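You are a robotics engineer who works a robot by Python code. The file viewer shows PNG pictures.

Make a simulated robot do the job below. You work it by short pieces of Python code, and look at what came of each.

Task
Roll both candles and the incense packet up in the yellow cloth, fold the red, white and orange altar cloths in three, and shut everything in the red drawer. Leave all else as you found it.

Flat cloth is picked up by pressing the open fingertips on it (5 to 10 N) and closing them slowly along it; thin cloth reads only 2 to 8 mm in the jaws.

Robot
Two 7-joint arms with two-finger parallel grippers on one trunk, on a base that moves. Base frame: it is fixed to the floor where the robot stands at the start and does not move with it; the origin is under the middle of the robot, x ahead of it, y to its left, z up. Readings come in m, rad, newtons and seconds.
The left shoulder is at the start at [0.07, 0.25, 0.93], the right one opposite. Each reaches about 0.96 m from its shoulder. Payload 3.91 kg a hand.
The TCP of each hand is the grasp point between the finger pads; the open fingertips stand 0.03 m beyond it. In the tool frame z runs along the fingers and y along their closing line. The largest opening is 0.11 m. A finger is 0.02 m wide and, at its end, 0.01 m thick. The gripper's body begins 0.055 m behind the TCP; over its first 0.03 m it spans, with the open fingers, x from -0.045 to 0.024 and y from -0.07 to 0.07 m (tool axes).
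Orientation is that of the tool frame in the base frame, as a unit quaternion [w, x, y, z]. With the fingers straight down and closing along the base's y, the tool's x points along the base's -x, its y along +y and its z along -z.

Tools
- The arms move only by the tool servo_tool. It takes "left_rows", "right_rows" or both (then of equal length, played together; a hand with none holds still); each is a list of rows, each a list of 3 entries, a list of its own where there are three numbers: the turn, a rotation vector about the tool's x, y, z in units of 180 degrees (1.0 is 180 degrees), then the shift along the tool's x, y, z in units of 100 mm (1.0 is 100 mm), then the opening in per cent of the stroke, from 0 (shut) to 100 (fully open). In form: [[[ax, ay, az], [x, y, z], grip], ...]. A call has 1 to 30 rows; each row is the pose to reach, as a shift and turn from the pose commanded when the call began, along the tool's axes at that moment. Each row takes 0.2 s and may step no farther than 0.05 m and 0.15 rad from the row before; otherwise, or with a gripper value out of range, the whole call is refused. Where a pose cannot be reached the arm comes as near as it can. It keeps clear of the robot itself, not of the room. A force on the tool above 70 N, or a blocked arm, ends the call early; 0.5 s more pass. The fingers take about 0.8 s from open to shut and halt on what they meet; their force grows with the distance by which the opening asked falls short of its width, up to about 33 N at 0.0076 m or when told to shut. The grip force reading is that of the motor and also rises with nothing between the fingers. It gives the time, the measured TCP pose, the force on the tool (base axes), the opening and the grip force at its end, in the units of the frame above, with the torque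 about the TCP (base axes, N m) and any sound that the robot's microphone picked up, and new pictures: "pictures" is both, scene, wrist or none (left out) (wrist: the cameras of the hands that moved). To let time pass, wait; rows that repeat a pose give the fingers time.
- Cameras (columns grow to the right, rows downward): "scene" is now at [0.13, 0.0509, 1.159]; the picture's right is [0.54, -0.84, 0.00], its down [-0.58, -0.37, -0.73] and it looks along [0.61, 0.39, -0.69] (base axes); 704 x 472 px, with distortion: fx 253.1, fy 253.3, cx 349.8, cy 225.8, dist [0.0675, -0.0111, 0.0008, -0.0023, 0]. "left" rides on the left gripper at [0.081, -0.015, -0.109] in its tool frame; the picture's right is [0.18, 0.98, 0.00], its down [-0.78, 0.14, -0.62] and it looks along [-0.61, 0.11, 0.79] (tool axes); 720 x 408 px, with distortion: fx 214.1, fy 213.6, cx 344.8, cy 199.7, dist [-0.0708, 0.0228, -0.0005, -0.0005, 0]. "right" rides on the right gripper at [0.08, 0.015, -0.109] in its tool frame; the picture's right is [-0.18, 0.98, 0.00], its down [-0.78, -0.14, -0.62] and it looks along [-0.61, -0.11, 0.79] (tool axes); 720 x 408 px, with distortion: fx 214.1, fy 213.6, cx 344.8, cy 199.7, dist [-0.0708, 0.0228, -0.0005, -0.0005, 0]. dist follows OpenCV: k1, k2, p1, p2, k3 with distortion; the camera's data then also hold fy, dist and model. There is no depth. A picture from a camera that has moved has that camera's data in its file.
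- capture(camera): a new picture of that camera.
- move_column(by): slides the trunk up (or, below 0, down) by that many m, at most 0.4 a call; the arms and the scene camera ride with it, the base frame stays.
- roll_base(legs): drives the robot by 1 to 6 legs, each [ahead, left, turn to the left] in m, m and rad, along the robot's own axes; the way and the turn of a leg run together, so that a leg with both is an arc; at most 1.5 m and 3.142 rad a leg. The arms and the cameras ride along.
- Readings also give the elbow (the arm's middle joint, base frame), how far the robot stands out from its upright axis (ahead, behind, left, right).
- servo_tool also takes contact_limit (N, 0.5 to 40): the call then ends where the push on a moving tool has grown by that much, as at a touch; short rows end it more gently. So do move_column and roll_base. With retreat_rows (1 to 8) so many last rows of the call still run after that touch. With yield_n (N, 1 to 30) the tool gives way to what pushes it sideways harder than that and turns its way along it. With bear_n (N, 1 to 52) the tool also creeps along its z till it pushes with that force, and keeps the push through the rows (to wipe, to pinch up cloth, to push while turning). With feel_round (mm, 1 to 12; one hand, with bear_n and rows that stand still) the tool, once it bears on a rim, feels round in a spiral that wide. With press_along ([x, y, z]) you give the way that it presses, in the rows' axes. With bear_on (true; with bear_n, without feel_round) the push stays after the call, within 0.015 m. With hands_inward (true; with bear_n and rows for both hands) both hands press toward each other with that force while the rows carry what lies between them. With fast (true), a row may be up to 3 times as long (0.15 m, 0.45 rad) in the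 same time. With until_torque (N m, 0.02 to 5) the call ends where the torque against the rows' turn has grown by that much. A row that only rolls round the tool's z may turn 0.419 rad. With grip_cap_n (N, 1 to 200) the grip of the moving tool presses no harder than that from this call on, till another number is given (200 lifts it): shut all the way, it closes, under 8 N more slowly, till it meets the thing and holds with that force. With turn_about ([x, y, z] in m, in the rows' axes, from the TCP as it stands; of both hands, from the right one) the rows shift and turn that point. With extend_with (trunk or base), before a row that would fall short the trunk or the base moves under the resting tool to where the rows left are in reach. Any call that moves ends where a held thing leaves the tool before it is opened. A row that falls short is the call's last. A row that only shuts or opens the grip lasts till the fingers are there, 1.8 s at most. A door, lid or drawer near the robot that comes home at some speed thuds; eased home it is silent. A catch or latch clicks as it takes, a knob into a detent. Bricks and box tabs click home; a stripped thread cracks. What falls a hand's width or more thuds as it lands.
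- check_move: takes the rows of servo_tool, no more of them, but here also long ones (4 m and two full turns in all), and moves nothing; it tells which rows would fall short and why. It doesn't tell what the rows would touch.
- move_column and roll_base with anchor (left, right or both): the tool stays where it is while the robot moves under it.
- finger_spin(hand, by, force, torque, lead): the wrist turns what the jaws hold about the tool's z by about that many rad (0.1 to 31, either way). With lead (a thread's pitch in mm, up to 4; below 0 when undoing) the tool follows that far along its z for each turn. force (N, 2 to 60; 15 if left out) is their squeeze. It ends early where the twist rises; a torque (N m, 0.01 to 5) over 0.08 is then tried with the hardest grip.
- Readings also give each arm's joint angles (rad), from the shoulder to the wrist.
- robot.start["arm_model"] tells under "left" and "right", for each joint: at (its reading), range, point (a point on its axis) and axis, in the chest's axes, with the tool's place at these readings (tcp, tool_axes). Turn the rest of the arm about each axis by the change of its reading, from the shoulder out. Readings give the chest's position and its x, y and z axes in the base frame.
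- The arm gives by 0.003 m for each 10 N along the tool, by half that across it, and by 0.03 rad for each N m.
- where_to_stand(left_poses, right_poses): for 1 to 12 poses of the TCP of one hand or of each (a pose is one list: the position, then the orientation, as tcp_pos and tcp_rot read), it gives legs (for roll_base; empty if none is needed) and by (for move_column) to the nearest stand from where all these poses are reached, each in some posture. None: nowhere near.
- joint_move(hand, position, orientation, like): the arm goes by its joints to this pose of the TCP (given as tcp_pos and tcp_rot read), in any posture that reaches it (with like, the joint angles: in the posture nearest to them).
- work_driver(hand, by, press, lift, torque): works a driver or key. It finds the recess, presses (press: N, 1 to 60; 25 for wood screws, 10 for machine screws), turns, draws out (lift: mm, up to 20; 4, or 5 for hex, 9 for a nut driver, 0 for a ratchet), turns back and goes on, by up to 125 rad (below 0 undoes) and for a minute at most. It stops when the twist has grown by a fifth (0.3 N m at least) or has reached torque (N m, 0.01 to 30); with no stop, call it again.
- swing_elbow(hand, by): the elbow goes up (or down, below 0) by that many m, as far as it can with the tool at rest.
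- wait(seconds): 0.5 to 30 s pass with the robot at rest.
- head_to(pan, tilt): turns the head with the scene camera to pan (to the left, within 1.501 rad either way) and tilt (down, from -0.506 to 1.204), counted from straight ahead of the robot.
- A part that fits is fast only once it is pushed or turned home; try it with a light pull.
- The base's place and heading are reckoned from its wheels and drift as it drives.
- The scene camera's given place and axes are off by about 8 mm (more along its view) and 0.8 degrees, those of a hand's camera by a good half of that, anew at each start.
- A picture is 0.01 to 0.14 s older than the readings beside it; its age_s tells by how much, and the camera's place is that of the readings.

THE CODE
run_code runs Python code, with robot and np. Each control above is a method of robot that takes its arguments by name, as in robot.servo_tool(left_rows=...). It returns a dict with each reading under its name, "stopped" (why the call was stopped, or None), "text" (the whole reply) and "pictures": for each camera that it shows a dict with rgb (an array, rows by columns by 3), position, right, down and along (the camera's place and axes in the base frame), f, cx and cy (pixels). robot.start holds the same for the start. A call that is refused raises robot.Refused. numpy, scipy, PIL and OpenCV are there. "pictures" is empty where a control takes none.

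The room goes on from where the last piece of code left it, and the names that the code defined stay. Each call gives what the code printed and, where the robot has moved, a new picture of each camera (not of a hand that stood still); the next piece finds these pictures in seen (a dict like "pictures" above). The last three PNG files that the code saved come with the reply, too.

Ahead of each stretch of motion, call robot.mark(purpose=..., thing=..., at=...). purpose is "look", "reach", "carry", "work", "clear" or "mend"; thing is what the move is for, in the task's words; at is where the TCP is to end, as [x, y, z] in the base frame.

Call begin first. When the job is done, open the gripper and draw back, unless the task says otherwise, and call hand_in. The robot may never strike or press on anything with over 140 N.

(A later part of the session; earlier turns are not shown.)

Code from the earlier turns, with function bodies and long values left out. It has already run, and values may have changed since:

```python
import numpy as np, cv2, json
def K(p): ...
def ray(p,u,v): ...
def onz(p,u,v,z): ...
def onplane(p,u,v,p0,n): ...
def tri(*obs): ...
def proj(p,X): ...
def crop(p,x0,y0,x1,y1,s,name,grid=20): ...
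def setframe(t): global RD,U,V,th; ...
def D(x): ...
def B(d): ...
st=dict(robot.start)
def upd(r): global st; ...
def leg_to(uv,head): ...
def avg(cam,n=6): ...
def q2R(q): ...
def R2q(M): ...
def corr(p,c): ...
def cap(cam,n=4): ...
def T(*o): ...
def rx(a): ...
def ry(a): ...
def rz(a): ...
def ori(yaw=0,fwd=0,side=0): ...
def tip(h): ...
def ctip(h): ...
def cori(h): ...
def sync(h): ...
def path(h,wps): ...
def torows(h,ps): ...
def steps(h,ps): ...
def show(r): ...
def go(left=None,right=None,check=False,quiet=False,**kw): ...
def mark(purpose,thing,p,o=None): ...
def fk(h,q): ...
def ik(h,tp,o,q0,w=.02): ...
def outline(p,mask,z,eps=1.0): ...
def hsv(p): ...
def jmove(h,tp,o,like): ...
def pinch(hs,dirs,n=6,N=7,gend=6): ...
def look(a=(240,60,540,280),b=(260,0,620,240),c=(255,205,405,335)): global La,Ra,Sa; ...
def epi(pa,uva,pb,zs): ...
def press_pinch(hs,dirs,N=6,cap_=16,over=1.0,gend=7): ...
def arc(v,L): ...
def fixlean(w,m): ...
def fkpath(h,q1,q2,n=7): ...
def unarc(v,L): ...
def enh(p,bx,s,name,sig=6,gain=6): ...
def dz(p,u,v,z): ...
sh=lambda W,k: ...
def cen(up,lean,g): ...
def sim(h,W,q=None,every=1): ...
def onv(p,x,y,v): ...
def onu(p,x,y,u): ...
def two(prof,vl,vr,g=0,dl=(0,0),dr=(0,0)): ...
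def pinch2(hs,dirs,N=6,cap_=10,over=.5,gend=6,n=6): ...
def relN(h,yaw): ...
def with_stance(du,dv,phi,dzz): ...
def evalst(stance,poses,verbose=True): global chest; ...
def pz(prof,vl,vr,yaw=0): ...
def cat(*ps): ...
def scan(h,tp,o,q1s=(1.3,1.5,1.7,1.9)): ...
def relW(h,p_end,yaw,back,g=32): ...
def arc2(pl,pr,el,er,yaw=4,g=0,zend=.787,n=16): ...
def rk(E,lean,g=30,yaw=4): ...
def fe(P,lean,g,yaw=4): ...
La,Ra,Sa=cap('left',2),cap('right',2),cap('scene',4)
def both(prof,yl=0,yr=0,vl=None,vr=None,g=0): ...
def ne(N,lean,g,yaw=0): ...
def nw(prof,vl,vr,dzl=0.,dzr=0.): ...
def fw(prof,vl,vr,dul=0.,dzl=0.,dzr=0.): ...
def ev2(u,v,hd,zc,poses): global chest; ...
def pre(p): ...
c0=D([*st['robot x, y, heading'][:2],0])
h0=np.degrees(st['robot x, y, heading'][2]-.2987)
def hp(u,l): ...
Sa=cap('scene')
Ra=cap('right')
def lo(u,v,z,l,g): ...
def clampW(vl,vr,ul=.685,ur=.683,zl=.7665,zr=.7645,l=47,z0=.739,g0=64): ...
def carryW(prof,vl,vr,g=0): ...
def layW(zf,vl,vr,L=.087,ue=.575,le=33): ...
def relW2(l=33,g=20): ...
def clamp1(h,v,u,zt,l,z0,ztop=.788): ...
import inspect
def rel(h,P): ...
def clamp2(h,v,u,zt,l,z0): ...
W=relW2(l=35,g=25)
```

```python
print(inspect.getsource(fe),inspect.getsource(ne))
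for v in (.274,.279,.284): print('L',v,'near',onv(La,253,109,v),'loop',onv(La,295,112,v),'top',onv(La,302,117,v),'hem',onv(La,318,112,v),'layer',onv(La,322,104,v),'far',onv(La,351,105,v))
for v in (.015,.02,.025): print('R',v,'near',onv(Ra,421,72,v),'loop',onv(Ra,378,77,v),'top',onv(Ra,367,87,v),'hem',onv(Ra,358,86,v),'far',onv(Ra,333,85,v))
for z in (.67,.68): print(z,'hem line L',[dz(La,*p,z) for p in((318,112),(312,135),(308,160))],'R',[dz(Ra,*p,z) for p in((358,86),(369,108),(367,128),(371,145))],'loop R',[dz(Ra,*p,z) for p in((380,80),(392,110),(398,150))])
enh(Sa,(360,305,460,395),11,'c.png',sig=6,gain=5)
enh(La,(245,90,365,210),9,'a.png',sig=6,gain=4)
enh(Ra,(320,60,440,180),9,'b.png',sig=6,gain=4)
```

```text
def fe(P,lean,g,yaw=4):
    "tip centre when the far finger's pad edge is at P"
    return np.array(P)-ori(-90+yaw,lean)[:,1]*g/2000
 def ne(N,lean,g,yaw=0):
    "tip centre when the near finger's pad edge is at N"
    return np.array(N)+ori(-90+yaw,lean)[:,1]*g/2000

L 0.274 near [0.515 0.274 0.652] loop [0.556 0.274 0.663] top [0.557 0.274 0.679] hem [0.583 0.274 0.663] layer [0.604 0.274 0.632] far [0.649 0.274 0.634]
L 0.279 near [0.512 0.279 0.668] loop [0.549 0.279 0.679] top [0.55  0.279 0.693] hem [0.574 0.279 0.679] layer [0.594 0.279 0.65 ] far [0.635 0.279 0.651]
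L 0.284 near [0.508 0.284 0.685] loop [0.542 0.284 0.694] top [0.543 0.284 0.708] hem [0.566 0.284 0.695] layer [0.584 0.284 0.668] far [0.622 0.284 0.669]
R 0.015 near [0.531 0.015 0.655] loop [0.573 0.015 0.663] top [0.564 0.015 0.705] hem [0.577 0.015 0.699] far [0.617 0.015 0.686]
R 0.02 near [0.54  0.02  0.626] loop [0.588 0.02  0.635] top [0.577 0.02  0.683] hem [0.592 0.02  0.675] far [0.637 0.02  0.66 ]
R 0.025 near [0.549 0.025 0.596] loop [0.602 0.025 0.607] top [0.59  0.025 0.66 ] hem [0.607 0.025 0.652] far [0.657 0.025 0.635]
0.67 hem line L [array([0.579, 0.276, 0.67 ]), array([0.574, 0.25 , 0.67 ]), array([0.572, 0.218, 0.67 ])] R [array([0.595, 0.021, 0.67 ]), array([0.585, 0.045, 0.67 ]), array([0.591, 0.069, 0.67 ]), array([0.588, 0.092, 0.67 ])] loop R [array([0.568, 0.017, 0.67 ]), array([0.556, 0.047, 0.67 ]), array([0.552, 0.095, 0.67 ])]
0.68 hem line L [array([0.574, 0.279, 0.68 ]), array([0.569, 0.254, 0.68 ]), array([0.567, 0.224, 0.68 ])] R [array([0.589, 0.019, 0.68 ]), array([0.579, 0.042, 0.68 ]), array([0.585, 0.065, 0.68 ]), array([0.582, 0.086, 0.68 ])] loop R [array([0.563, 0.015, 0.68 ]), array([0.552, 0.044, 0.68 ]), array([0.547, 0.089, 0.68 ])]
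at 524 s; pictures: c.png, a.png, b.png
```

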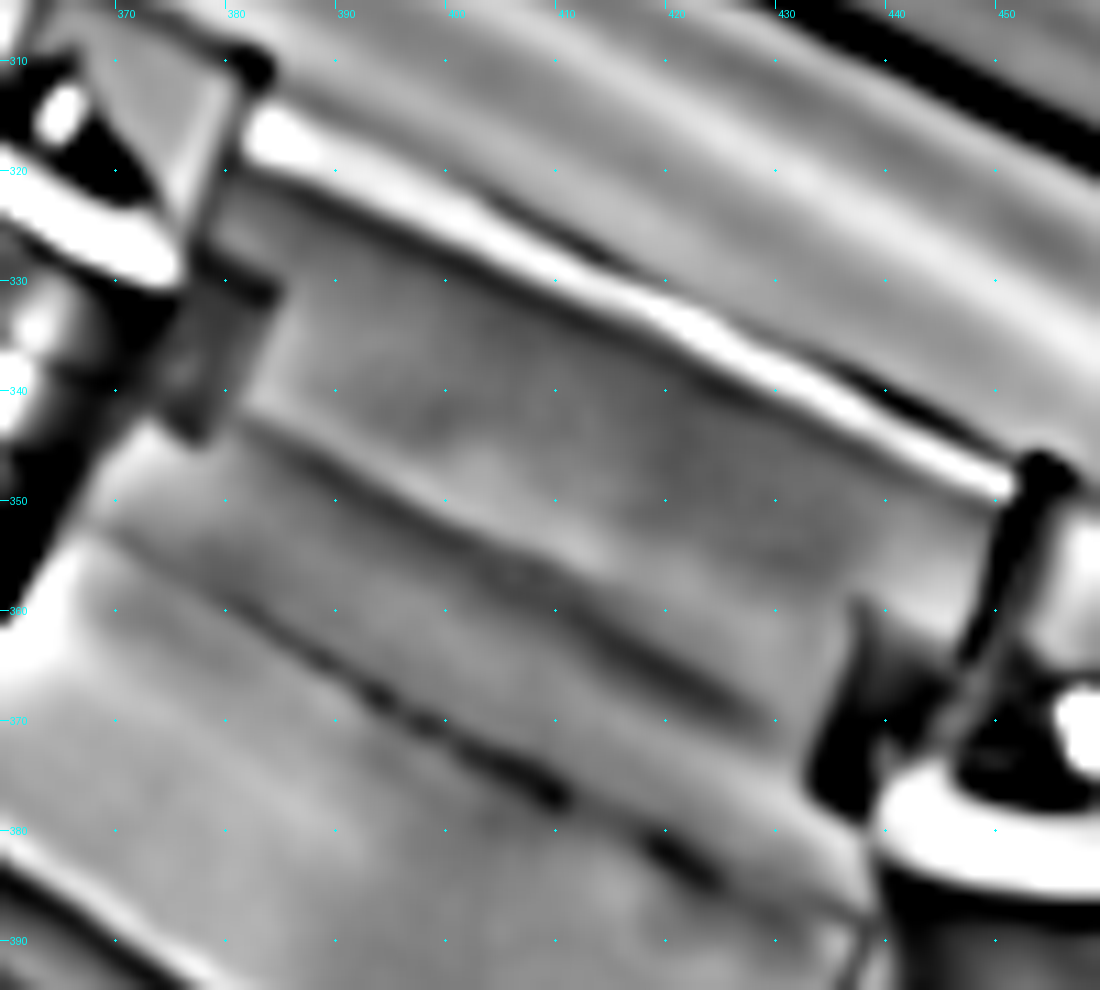

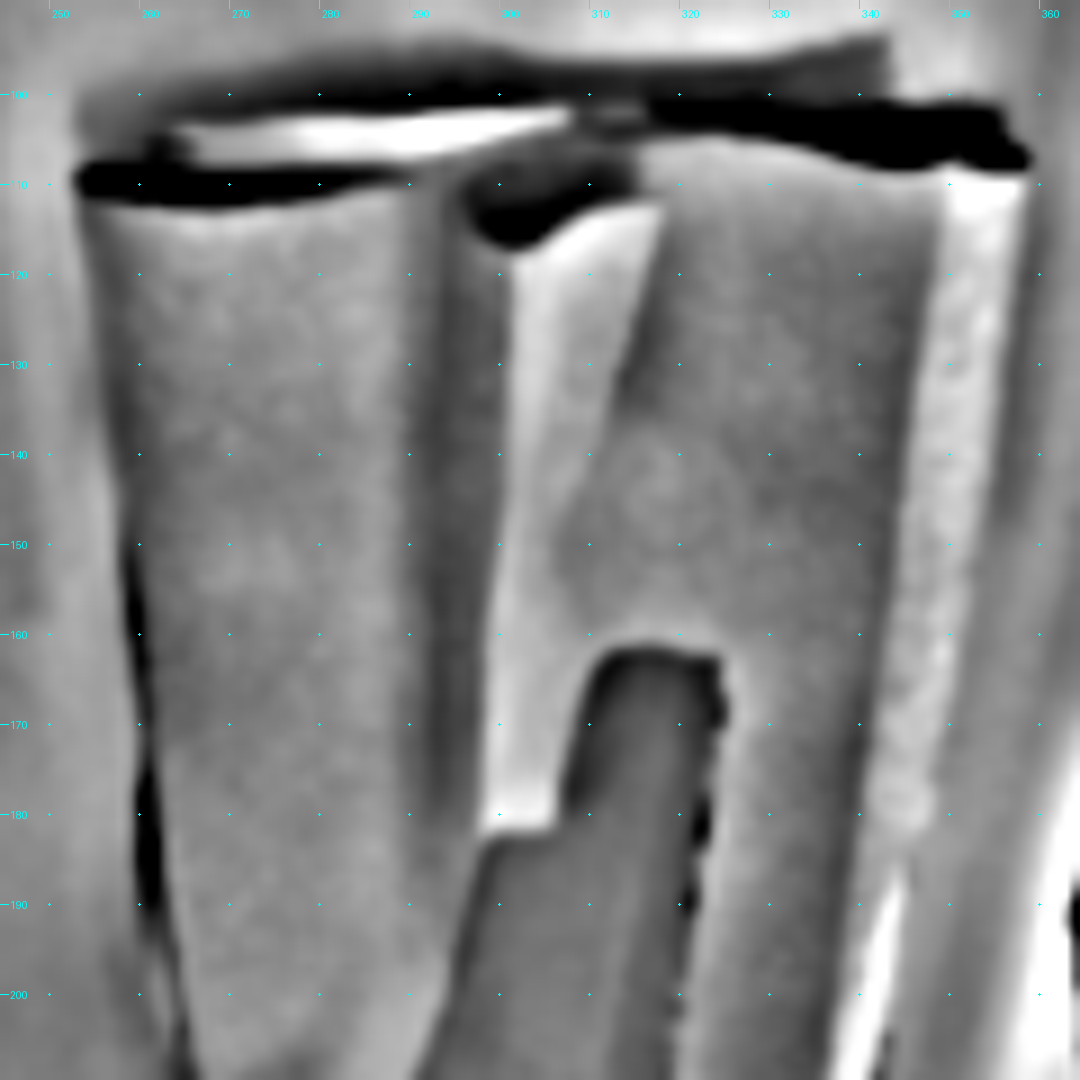

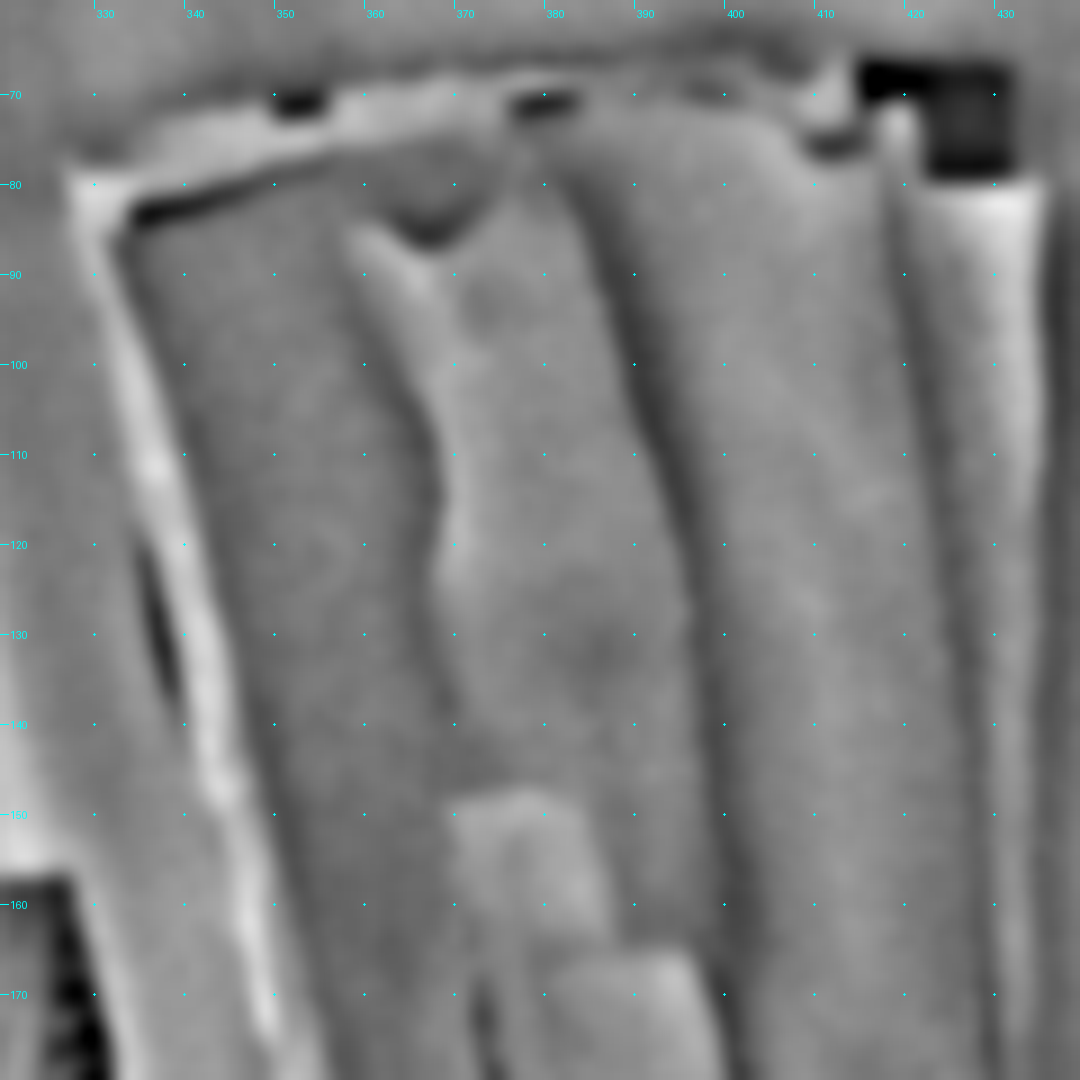

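```python
La0,Ra0=La,Ra
W=dict(left=[(4,[.590,.252,.755],ori(-90,17),12),(8,[.610,.245,.705],ori(-90,5),0)],right=[(4,[.590,.049,.755],ori(90,17),12),(8,[.613,.046,.705],ori(90,5),0)])
go(**W,check=True)
for h in W: sim(h,W[h],every=4)
ev2(c0[0],c0[1],h0,st['chest position'][2],pz([(.61,.67,3),(.52,.68,0),(.50,.70,0)],.245,.046))
```

```text
left steps 0.018 0.07
right steps 0.019 0.07
every row is in reach
l 4 [0.59  0.252 0.755] [ 1.228  0.273 -1.935  1.762  0.819 -1.14  -0.171] 0.0 elb [0.409 0.575 1.104] wr [0.526 0.252 0.965]
l 8 [0.61  0.245 0.705] [ 1.172  0.167 -1.91   1.47   1.099 -1.114 -0.433] 0.0 elb [0.423 0.535 1.081] wr [0.591 0.245 0.924]
r 4 [0.59  0.049 0.755] [ 1.104  0.835 -1.911  2.14   0.6   -1.307  0.364] 0.0 elb [ 0.603 -0.285  1.107] wr [0.526 0.049 0.965]
r 8 [0.613 0.046 0.705] [ 1.097  0.816 -1.894  1.914  0.881 -1.107  0.128] 0.0 elb [ 0.604 -0.278  1.103] wr [0.594 0.046 0.924]
   l (1.0 0.2 1.4 -1.2|1.02) (1.0 0.3 1.6 -1.3|1.02) (1.0 0.3 1.7 -1.3|1.03)
   r (0.9 0.8 1.8 -1.1|1.06) (0.9 0.8 2.0 -1.2|1.05) (0.9 0.8 2.1 -1.2|1.05)
at 524 s; pictures: scene
```

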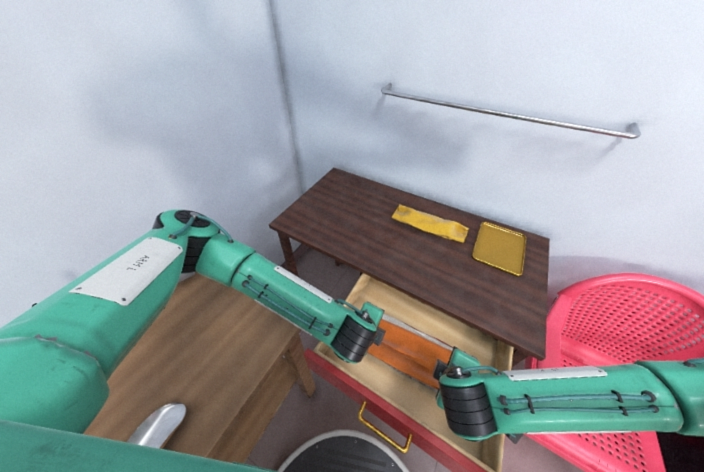

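```python
mark('mend','orange altar cloth: comb the top flap flat',[.61,.245,.675],ori(-90,5))
r=go(**W)
look((230,80,430,240),(270,60,470,220),(340,280,500,400))
```

```text
t 526.7 stopped: None
left tip [0.61  0.245 0.706] w 0.0 gf 23.3 F [0.3 0.1 0.3] q [1.19, 0.159, -1.932, 1.475, 1.114, -1.108, -0.417] elb [0.42 0.54 1.09]
right tip [0.614 0.046 0.706] w 0.0 gf 25.7 F [ 0.1 -0.9  0.3] q [1.107, 0.819, -1.906, 1.92, 0.878, -1.108, 0.14] elb [ 0.6  -0.28  1.11]
  > left joints allow a turn about the tool's z of: [2.618, -4.189]
  > right joints allow a turn about the tool's z of: [4.363, -3.491]
at 527 s; pictures: scene, right, left, a.png, b.png, c.png
```

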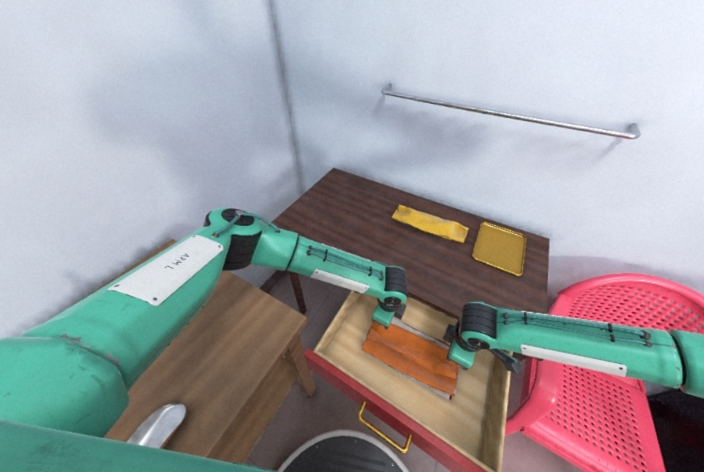

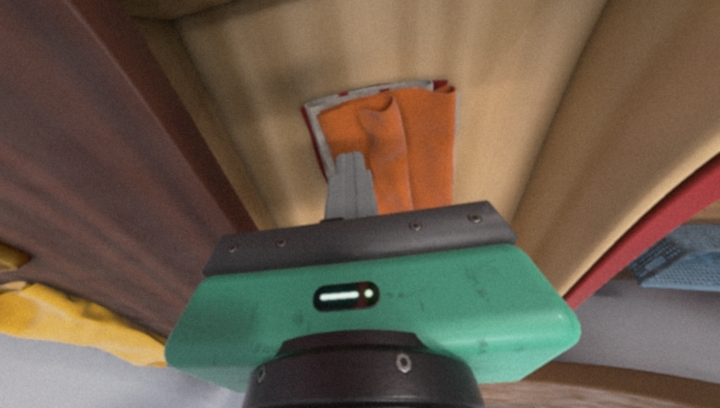

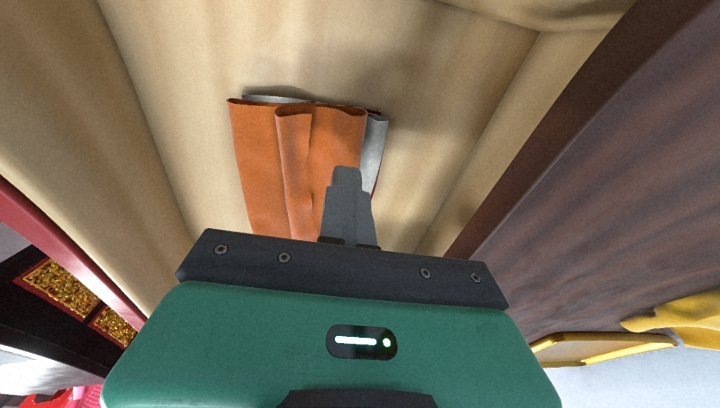

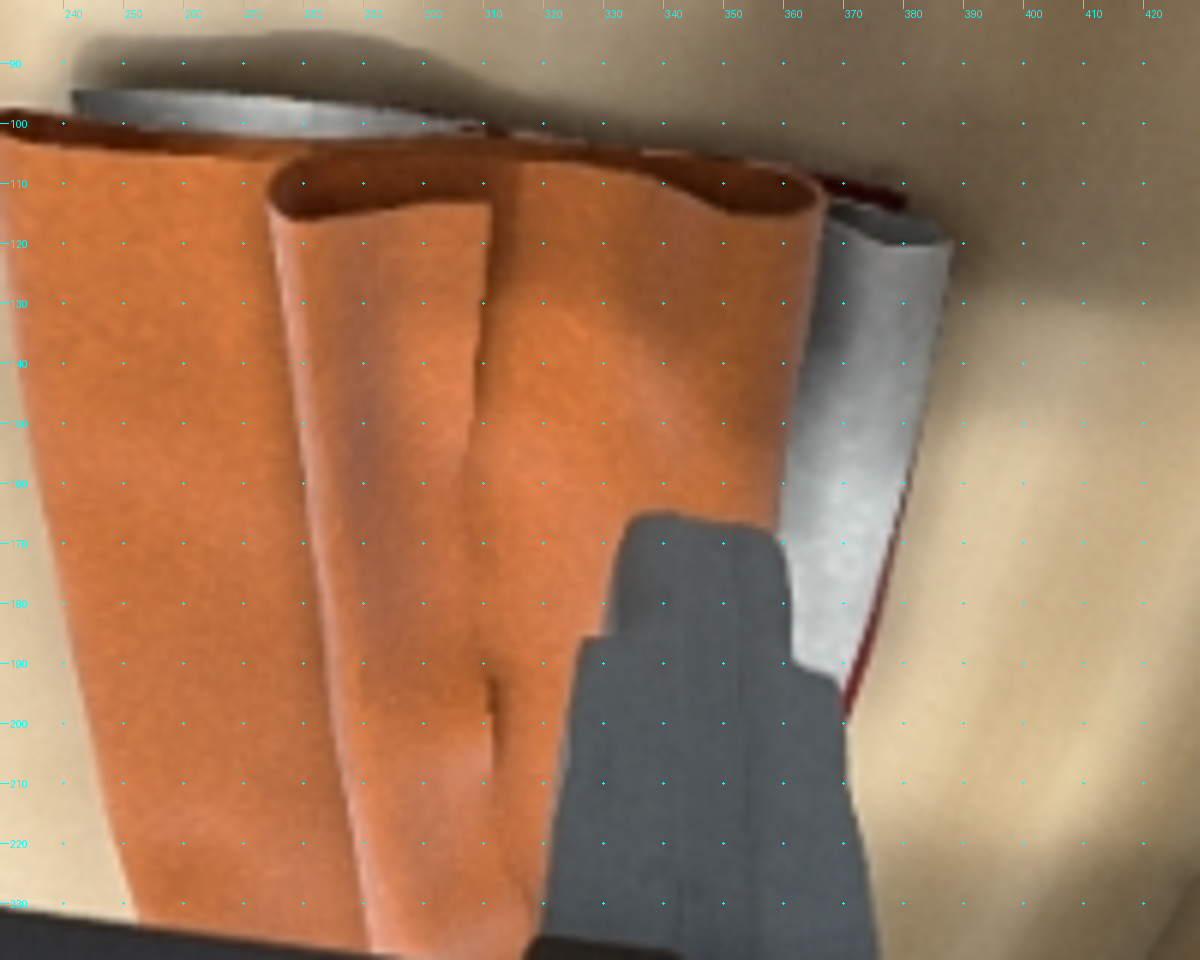

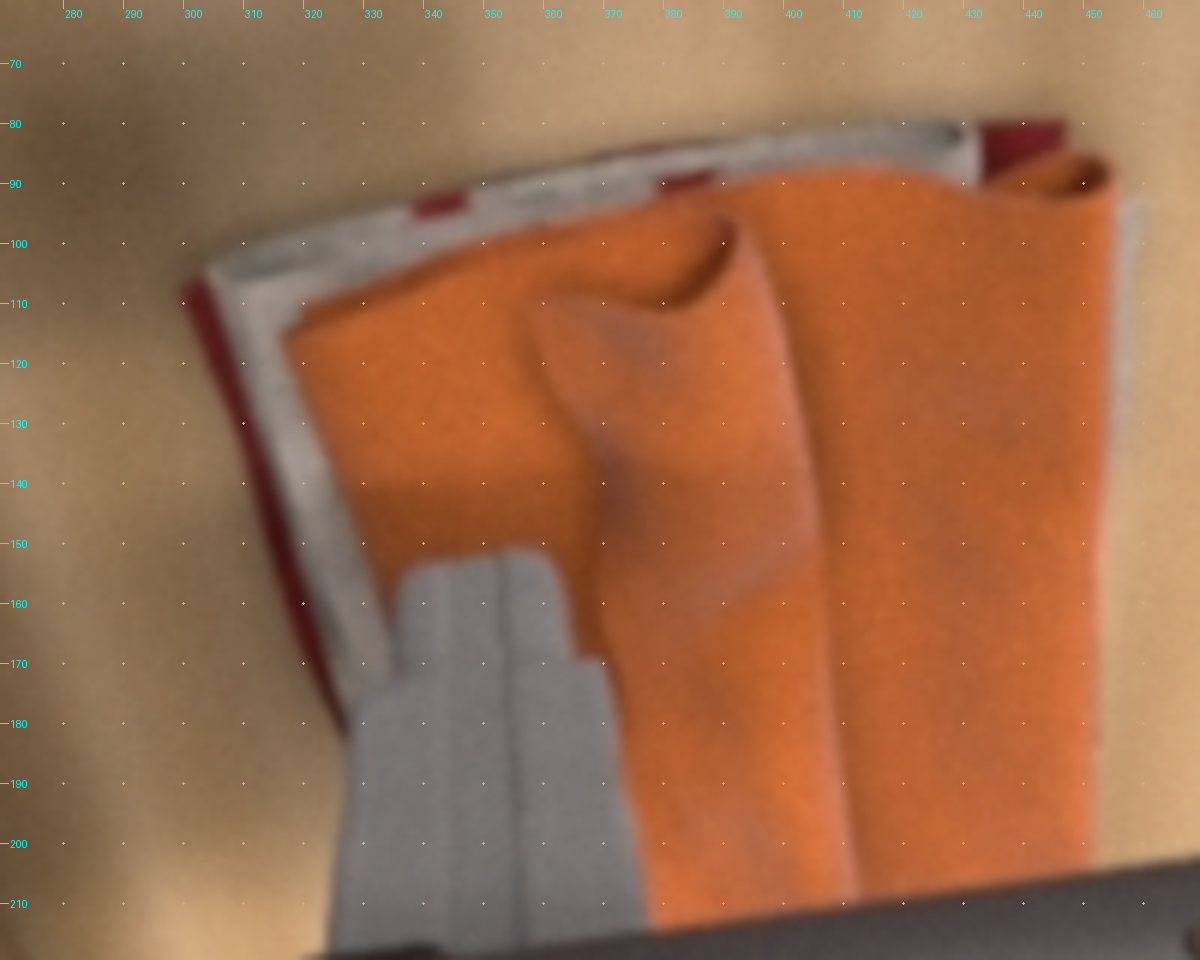

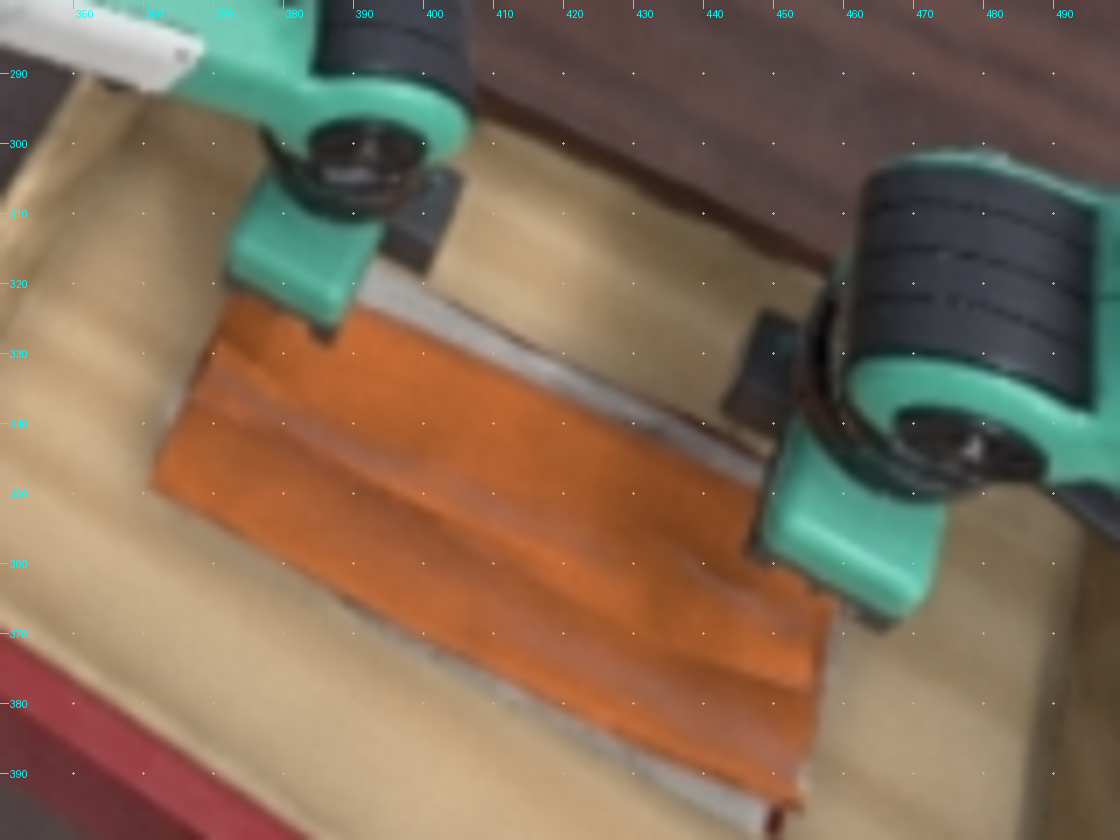

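```python
print('L hem',T((La0,318,112),(La,311,113)))
print('L far',T((La0,351,105),(La,366.5,112)))
print('L near',T((La0,253,109),(La,228,99)),T((La,228,99),(Sa,361,349)))
print('L loop top',T((La0,302,117),(La,281,116)))
print('L white far',T((La0,358,107.5),(La,388,119)))
print('R hem',T((Ra0,358,85),(Ra,357,110)))
print('R far',T((Ra0,333,85),(Ra,317,115)))
print('R near',T((Ra0,421,72),(Ra,455,88)),T((Ra,455,88),(Sa,454,394)))
print('R red near corner',T((Ra0,432,67),(Ra,447,80)))
print('R loop top',T((Ra0,367,87),(Ra,381,111)))
print('R hem 2',T((Ra0,369,110),(Ra,369,135)))
for z in (.665,.675): print(z,[dz(La,*p,z) for p in((311,113),(308,150),(308,175),(312,205),(318,230))],[dz(Ra,*p,z) for p in((357,110),(368,135),(369,160),(375,200))])
```

```text
L hem (array([0.582, 0.275, 0.665]), [0.0002, 0.0002])
L far (array([0.627, 0.282, 0.663]), [0.0001, 0.0001])
L near (array([0.515, 0.274, 0.654]), [0.0006, 0.0006]) (array([0.512, 0.273, 0.649]), [0.0014, 0.0014])
L loop top (array([0.56 , 0.272, 0.672]), [0.0002, 0.0002])
L white far (array([0.653, 0.274, 0.645]), [0.0003, 0.0003])
R hem (array([0.606, 0.024, 0.653]), [0.0003, 0.0003])
R far (array([0.644, 0.022, 0.652]), [0.0006, 0.0006])
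R near (array([0.527, 0.014, 0.667]), [0.0012, 0.0012]) (array([0.53 , 0.013, 0.676]), [0.0001, 0.0001])
R red near corner (array([0.525, 0.014, 0.638]), [0.0004, 0.0004])
R loop top (array([0.585, 0.023, 0.669]), [0.0004, 0.0004])
R hem 2 (array([0.599, 0.054, 0.645]), [0.0015, 0.0015])
0.665 [array([0.582, 0.275, 0.665]), array([0.582, 0.242, 0.665]), array([0.584, 0.216, 0.665]), array([0.591, 0.179, 0.665]), array([0.601, 0.142, 0.665])] [array([0.605, 0.021, 0.665]), array([0.598, 0.044, 0.665]), array([0.601, 0.07 , 0.665]), array([0.6  , 0.121, 0.665])]
0.675 [array([0.582, 0.278, 0.675]), array([0.583, 0.247, 0.675]), array([0.584, 0.223, 0.675]), array([0.591, 0.188, 0.675]), array([0.601, 0.152, 0.675])] [array([0.604, 0.018, 0.675]), array([0.598, 0.04 , 0.675]), array([0.6  , 0.065, 0.675]), array([0.6  , 0.113, 0.675])]
at 527 s; pictures: none, as the robot has not moved
```

```python
W=dict(left=[(3,[.606,.243,.670],ori(-90,5),0),(5,[.602,.243,.660],ori(-90,4),0),(8,[.585,.243,.660],ori(-90,3),0),(11,[.566,.243,.663],ori(-90,1),0)],
       right=[(3,[.620,.047,.670],ori(90,5),0),(5,[.616,.047,.659],ori(90,4),0),(8,[.596,.047,.660],ori(90,3),0),(11,[.574,.047,.664],ori(90,1),0)])
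r=go(**W)
look((250,100,430,240),(280,80,460,220),(340,280,500,400))
```

```text
t 529.2 stopped: None
left tip [0.566 0.244 0.664] w 0.0 gf 23.9 F [ 0.5 -0.1  0.3] q [1.124, 0.166, -1.972, 1.477, 1.101, -1.093, -0.4] elb [0.41 0.53 1.06]
right tip [0.575 0.046 0.664] w 0.0 gf 25.7 F [ 0.1 -1.   0. ] q [1.014, 0.782, -1.909, 1.881, 0.86, -1.068, 0.155] elb [ 0.6  -0.27  1.08]
  > left joints allow a turn about the tool's z of: [2.618, -4.189]
  > right joints allow a turn about the tool's z of: [4.189, -3.491]
at 529 s; pictures: scene, right, left, a.png, b.png, c.png
```

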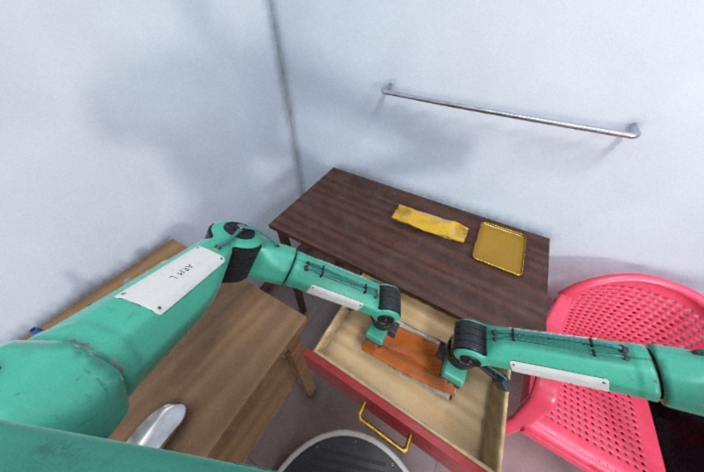

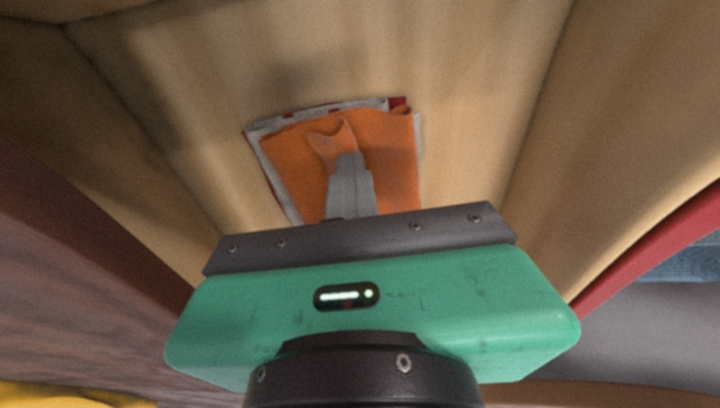

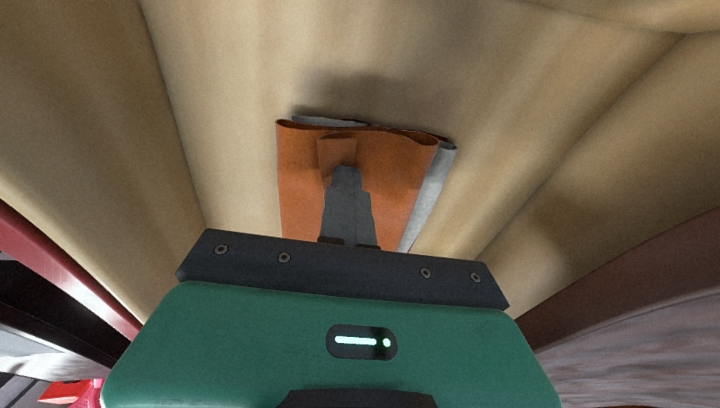

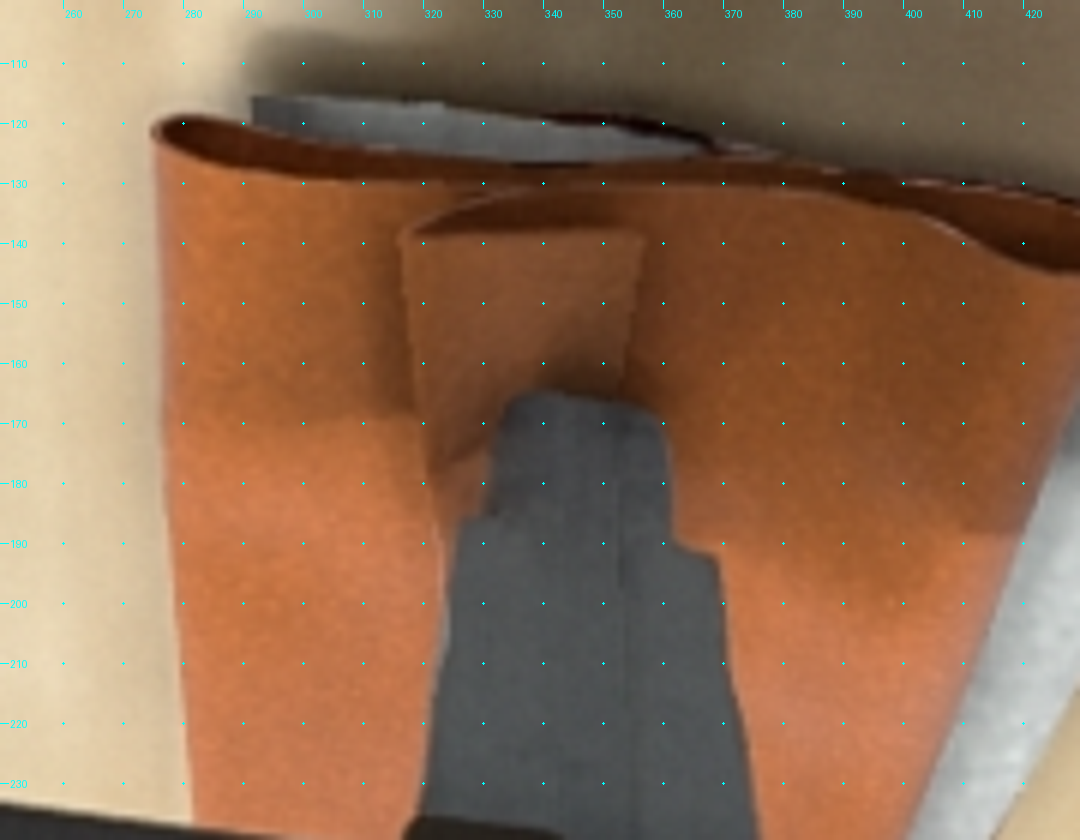

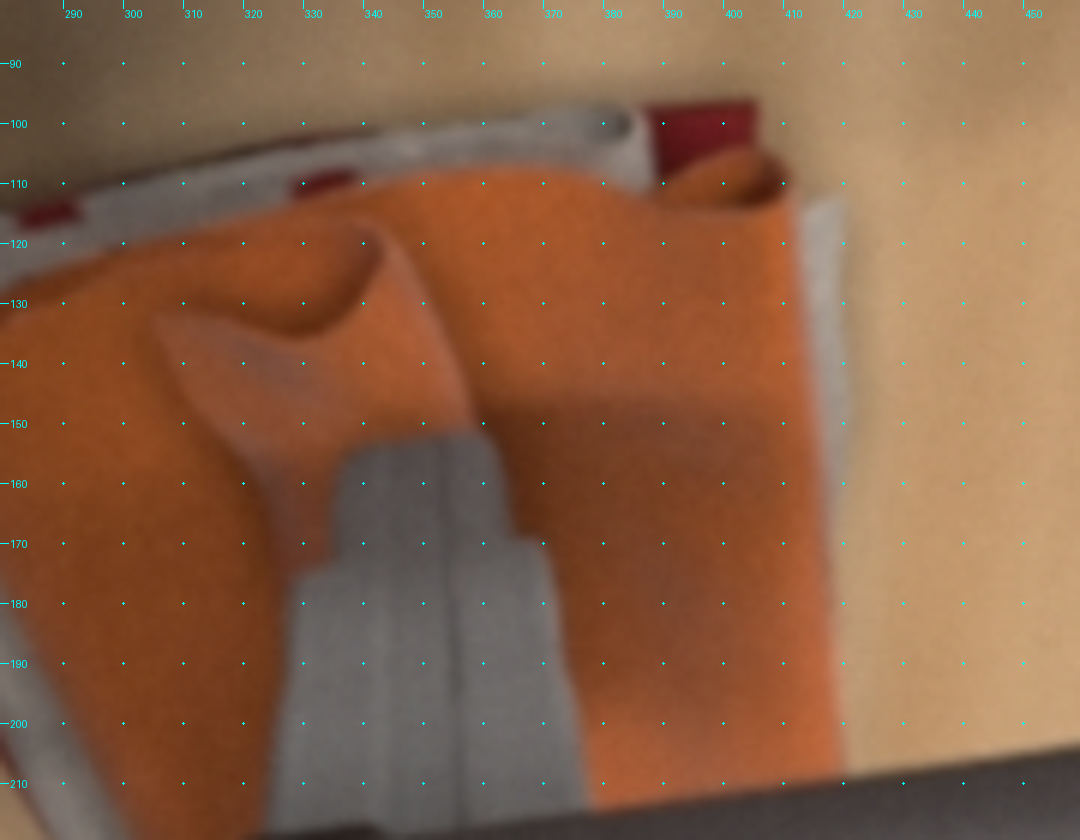

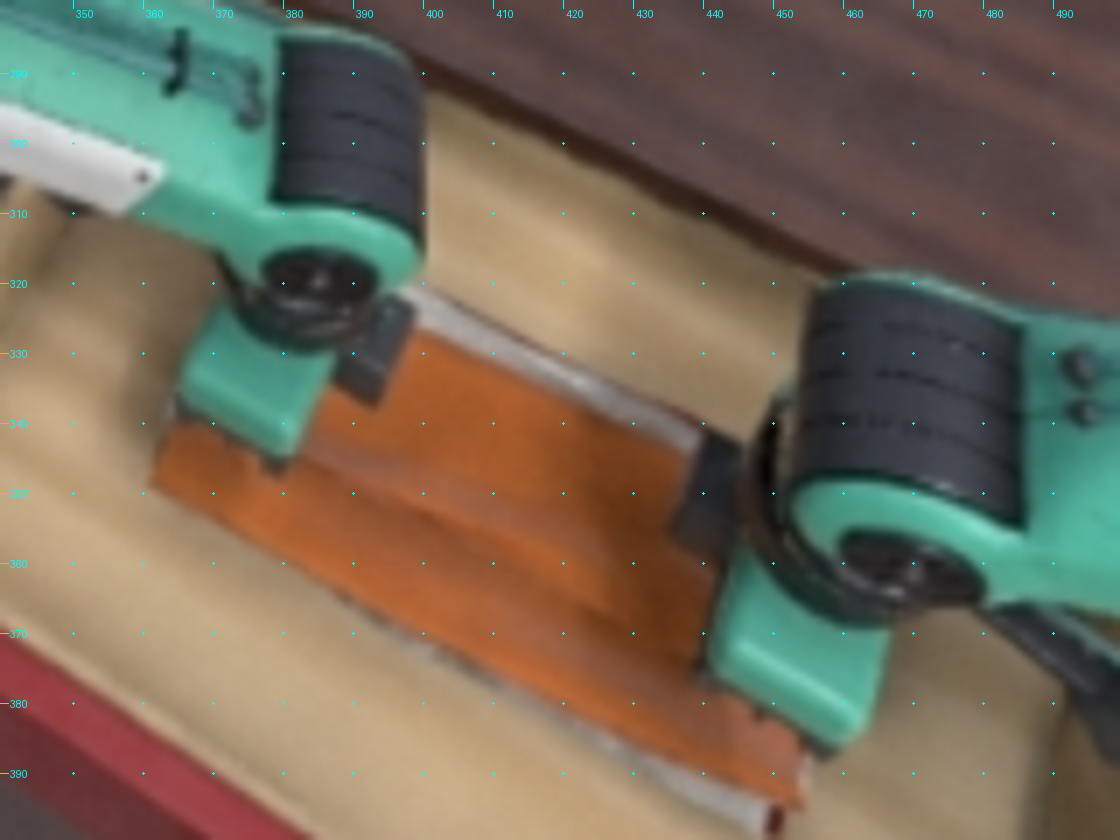

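```python
def feW(h,P,l,g):
    y=-90 if h=='left' else 90
    return np.array(P)-ori(-90,l)[:,1]*g/2000, ori(y,l), g
W=dict(left=[(2,[.566,.246,.688],ori(-90,-1),0),(7,)+feW('left',[.594,.255,.685],-10,100),(10,)+feW('left',[.594,.255,.662],-10,100)],
       right=[(2,[.575,.048,.688],ori(90,-1),0),(7,)+feW('right',[.611,.05,.685],-10,104),(10,)+feW('right',[.611,.05,.660],-10,104)])
for h in W: print(W[h][-1][1])
go(**W,check=True)
r=go(**W)
look((250,100,450,240),(250,80,460,220),None)
```

```text
[0.545 0.255 0.671]
[0.56  0.05  0.669]
left steps 0.013 0.031
right steps 0.013 0.031
every row is in reach
t 531.7 stopped: None
left tip [0.544 0.255 0.672] w 0.0995 gf 0.1 F [0.3 0.1 0.2] q [1.129, 0.168, -1.944, 1.426, 1.319, -1.19, -0.548] elb [0.41 0.53 1.06]
right tip [0.56  0.049 0.669] w 0.104 gf 0.1 F [-0.  -0.8  0.4] q [1.037, 0.775, -1.894, 1.817, 1.15, -1.044, -0.037] elb [ 0.6  -0.26  1.08]
  > left joints allow a turn about the tool's z of: [2.443, -3.665]
  > right joints allow a turn about the tool's z of: [3.142, -3.142]
at 532 s; pictures: scene, right, left, a.png, b.png
```

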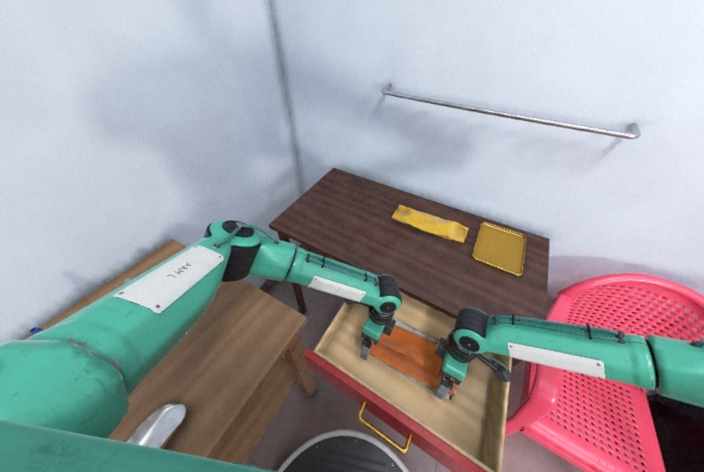

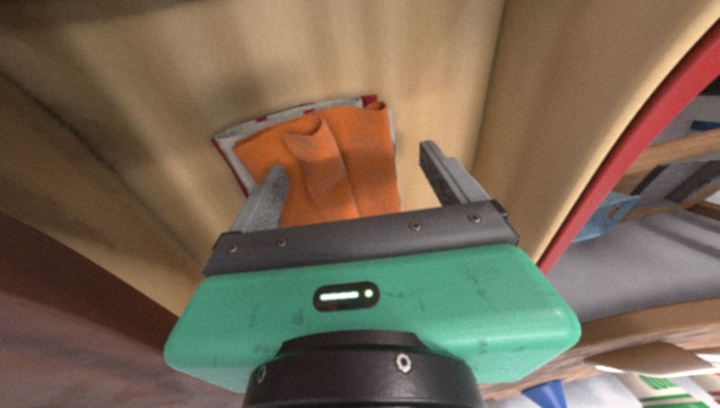

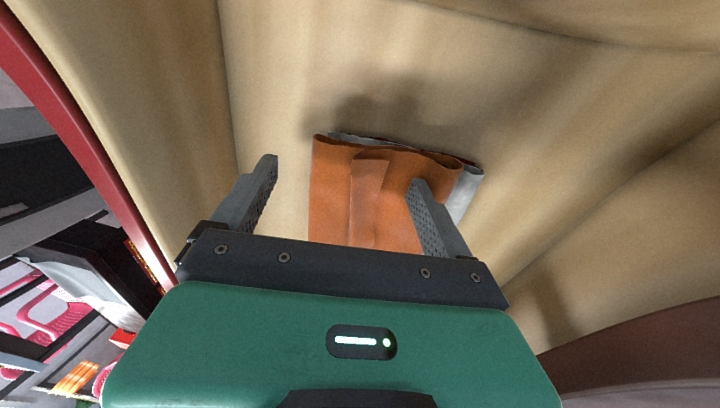

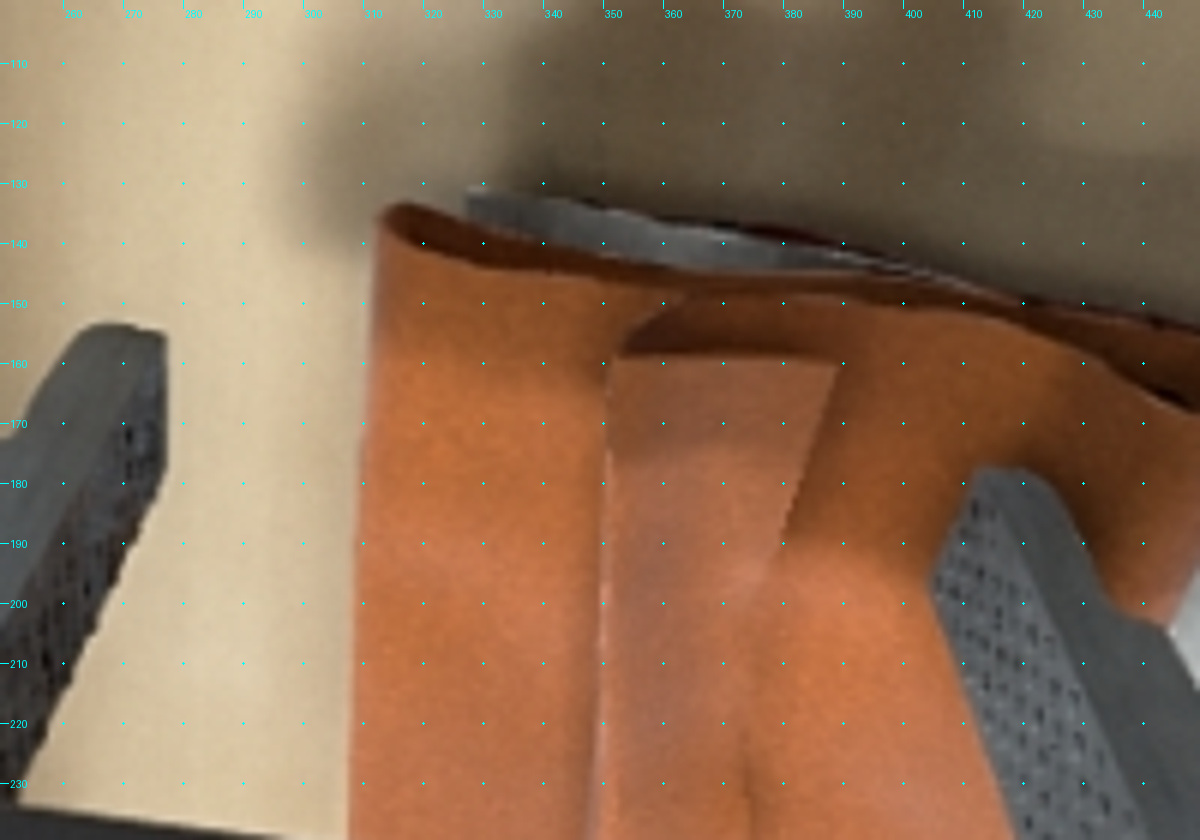

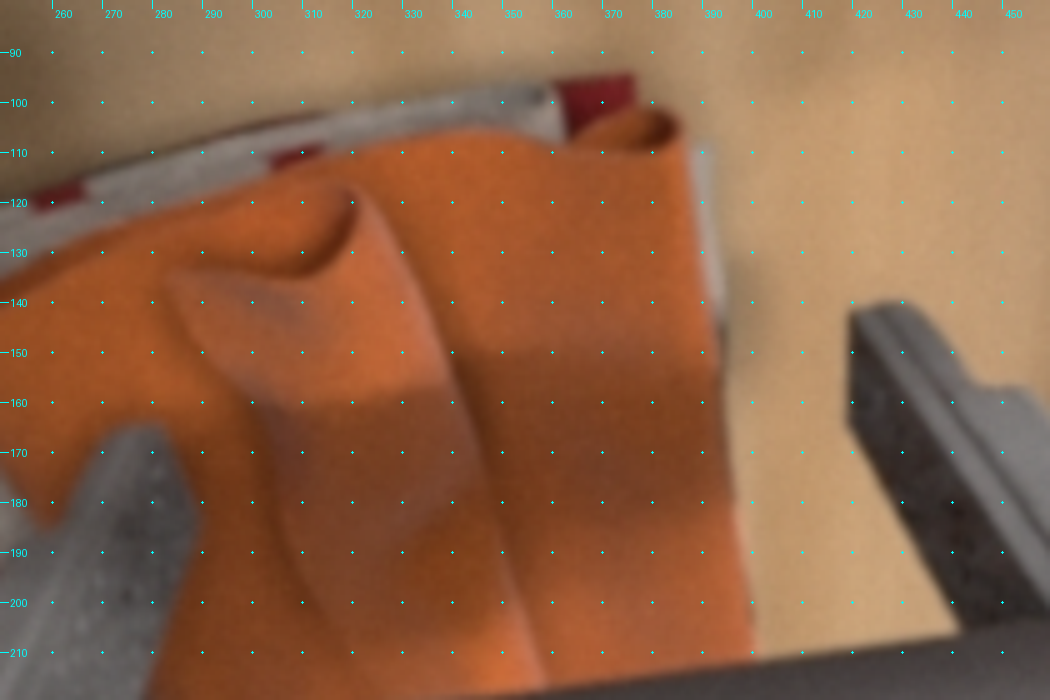

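```python
r=go(left=[(3,None,None,100)],right=[(3,None,None,104)],bear_n=2)
for h in('left','right'):
    print(h,'far pad edge',(tip(h)+ori(-90,-10)[:,1]*st[h+'_opening']/2 if h+'_opening' in st else None))
print([k for k in st if k.startswith('left')])
look((300,110,460,240),(240,90,420,220),None)
```

```text
t 532.5 stopped: None
left tip [0.545 0.255 0.67 ] w 0.0995 gf 0.0 F [0.2 0.3 0.1] q [1.126, 0.166, -1.944, 1.421, 1.319, -1.189, -0.552] elb [0.41 0.53 1.06]
right tip [0.56  0.049 0.668] w 0.104 gf 0.1 F [-0.2 -0.7  0.7] q [1.035, 0.773, -1.894, 1.817, 1.148, -1.044, -0.035] elb [ 0.6  -0.26  1.08]
  > left joints allow a turn about the tool's z of: [2.443, -4.189]
  > right joints allow a turn about the tool's z of: [3.142, -3.142]
left far pad edge None
right far pad edge None
['left_tcp_pos', 'left_tcp_rot', 'left_force', 'left_ft_torque', 'left_grip_width', 'left_finger_force', 'left_joint angles', 'left_elbow', 'left_mean force', 'left hand out of reach, approached as far as the arm can', "left joints allow a turn about the tool's z of", 'left_still pressing with']
at 533 s; pictures: scene, a.png, b.png
```

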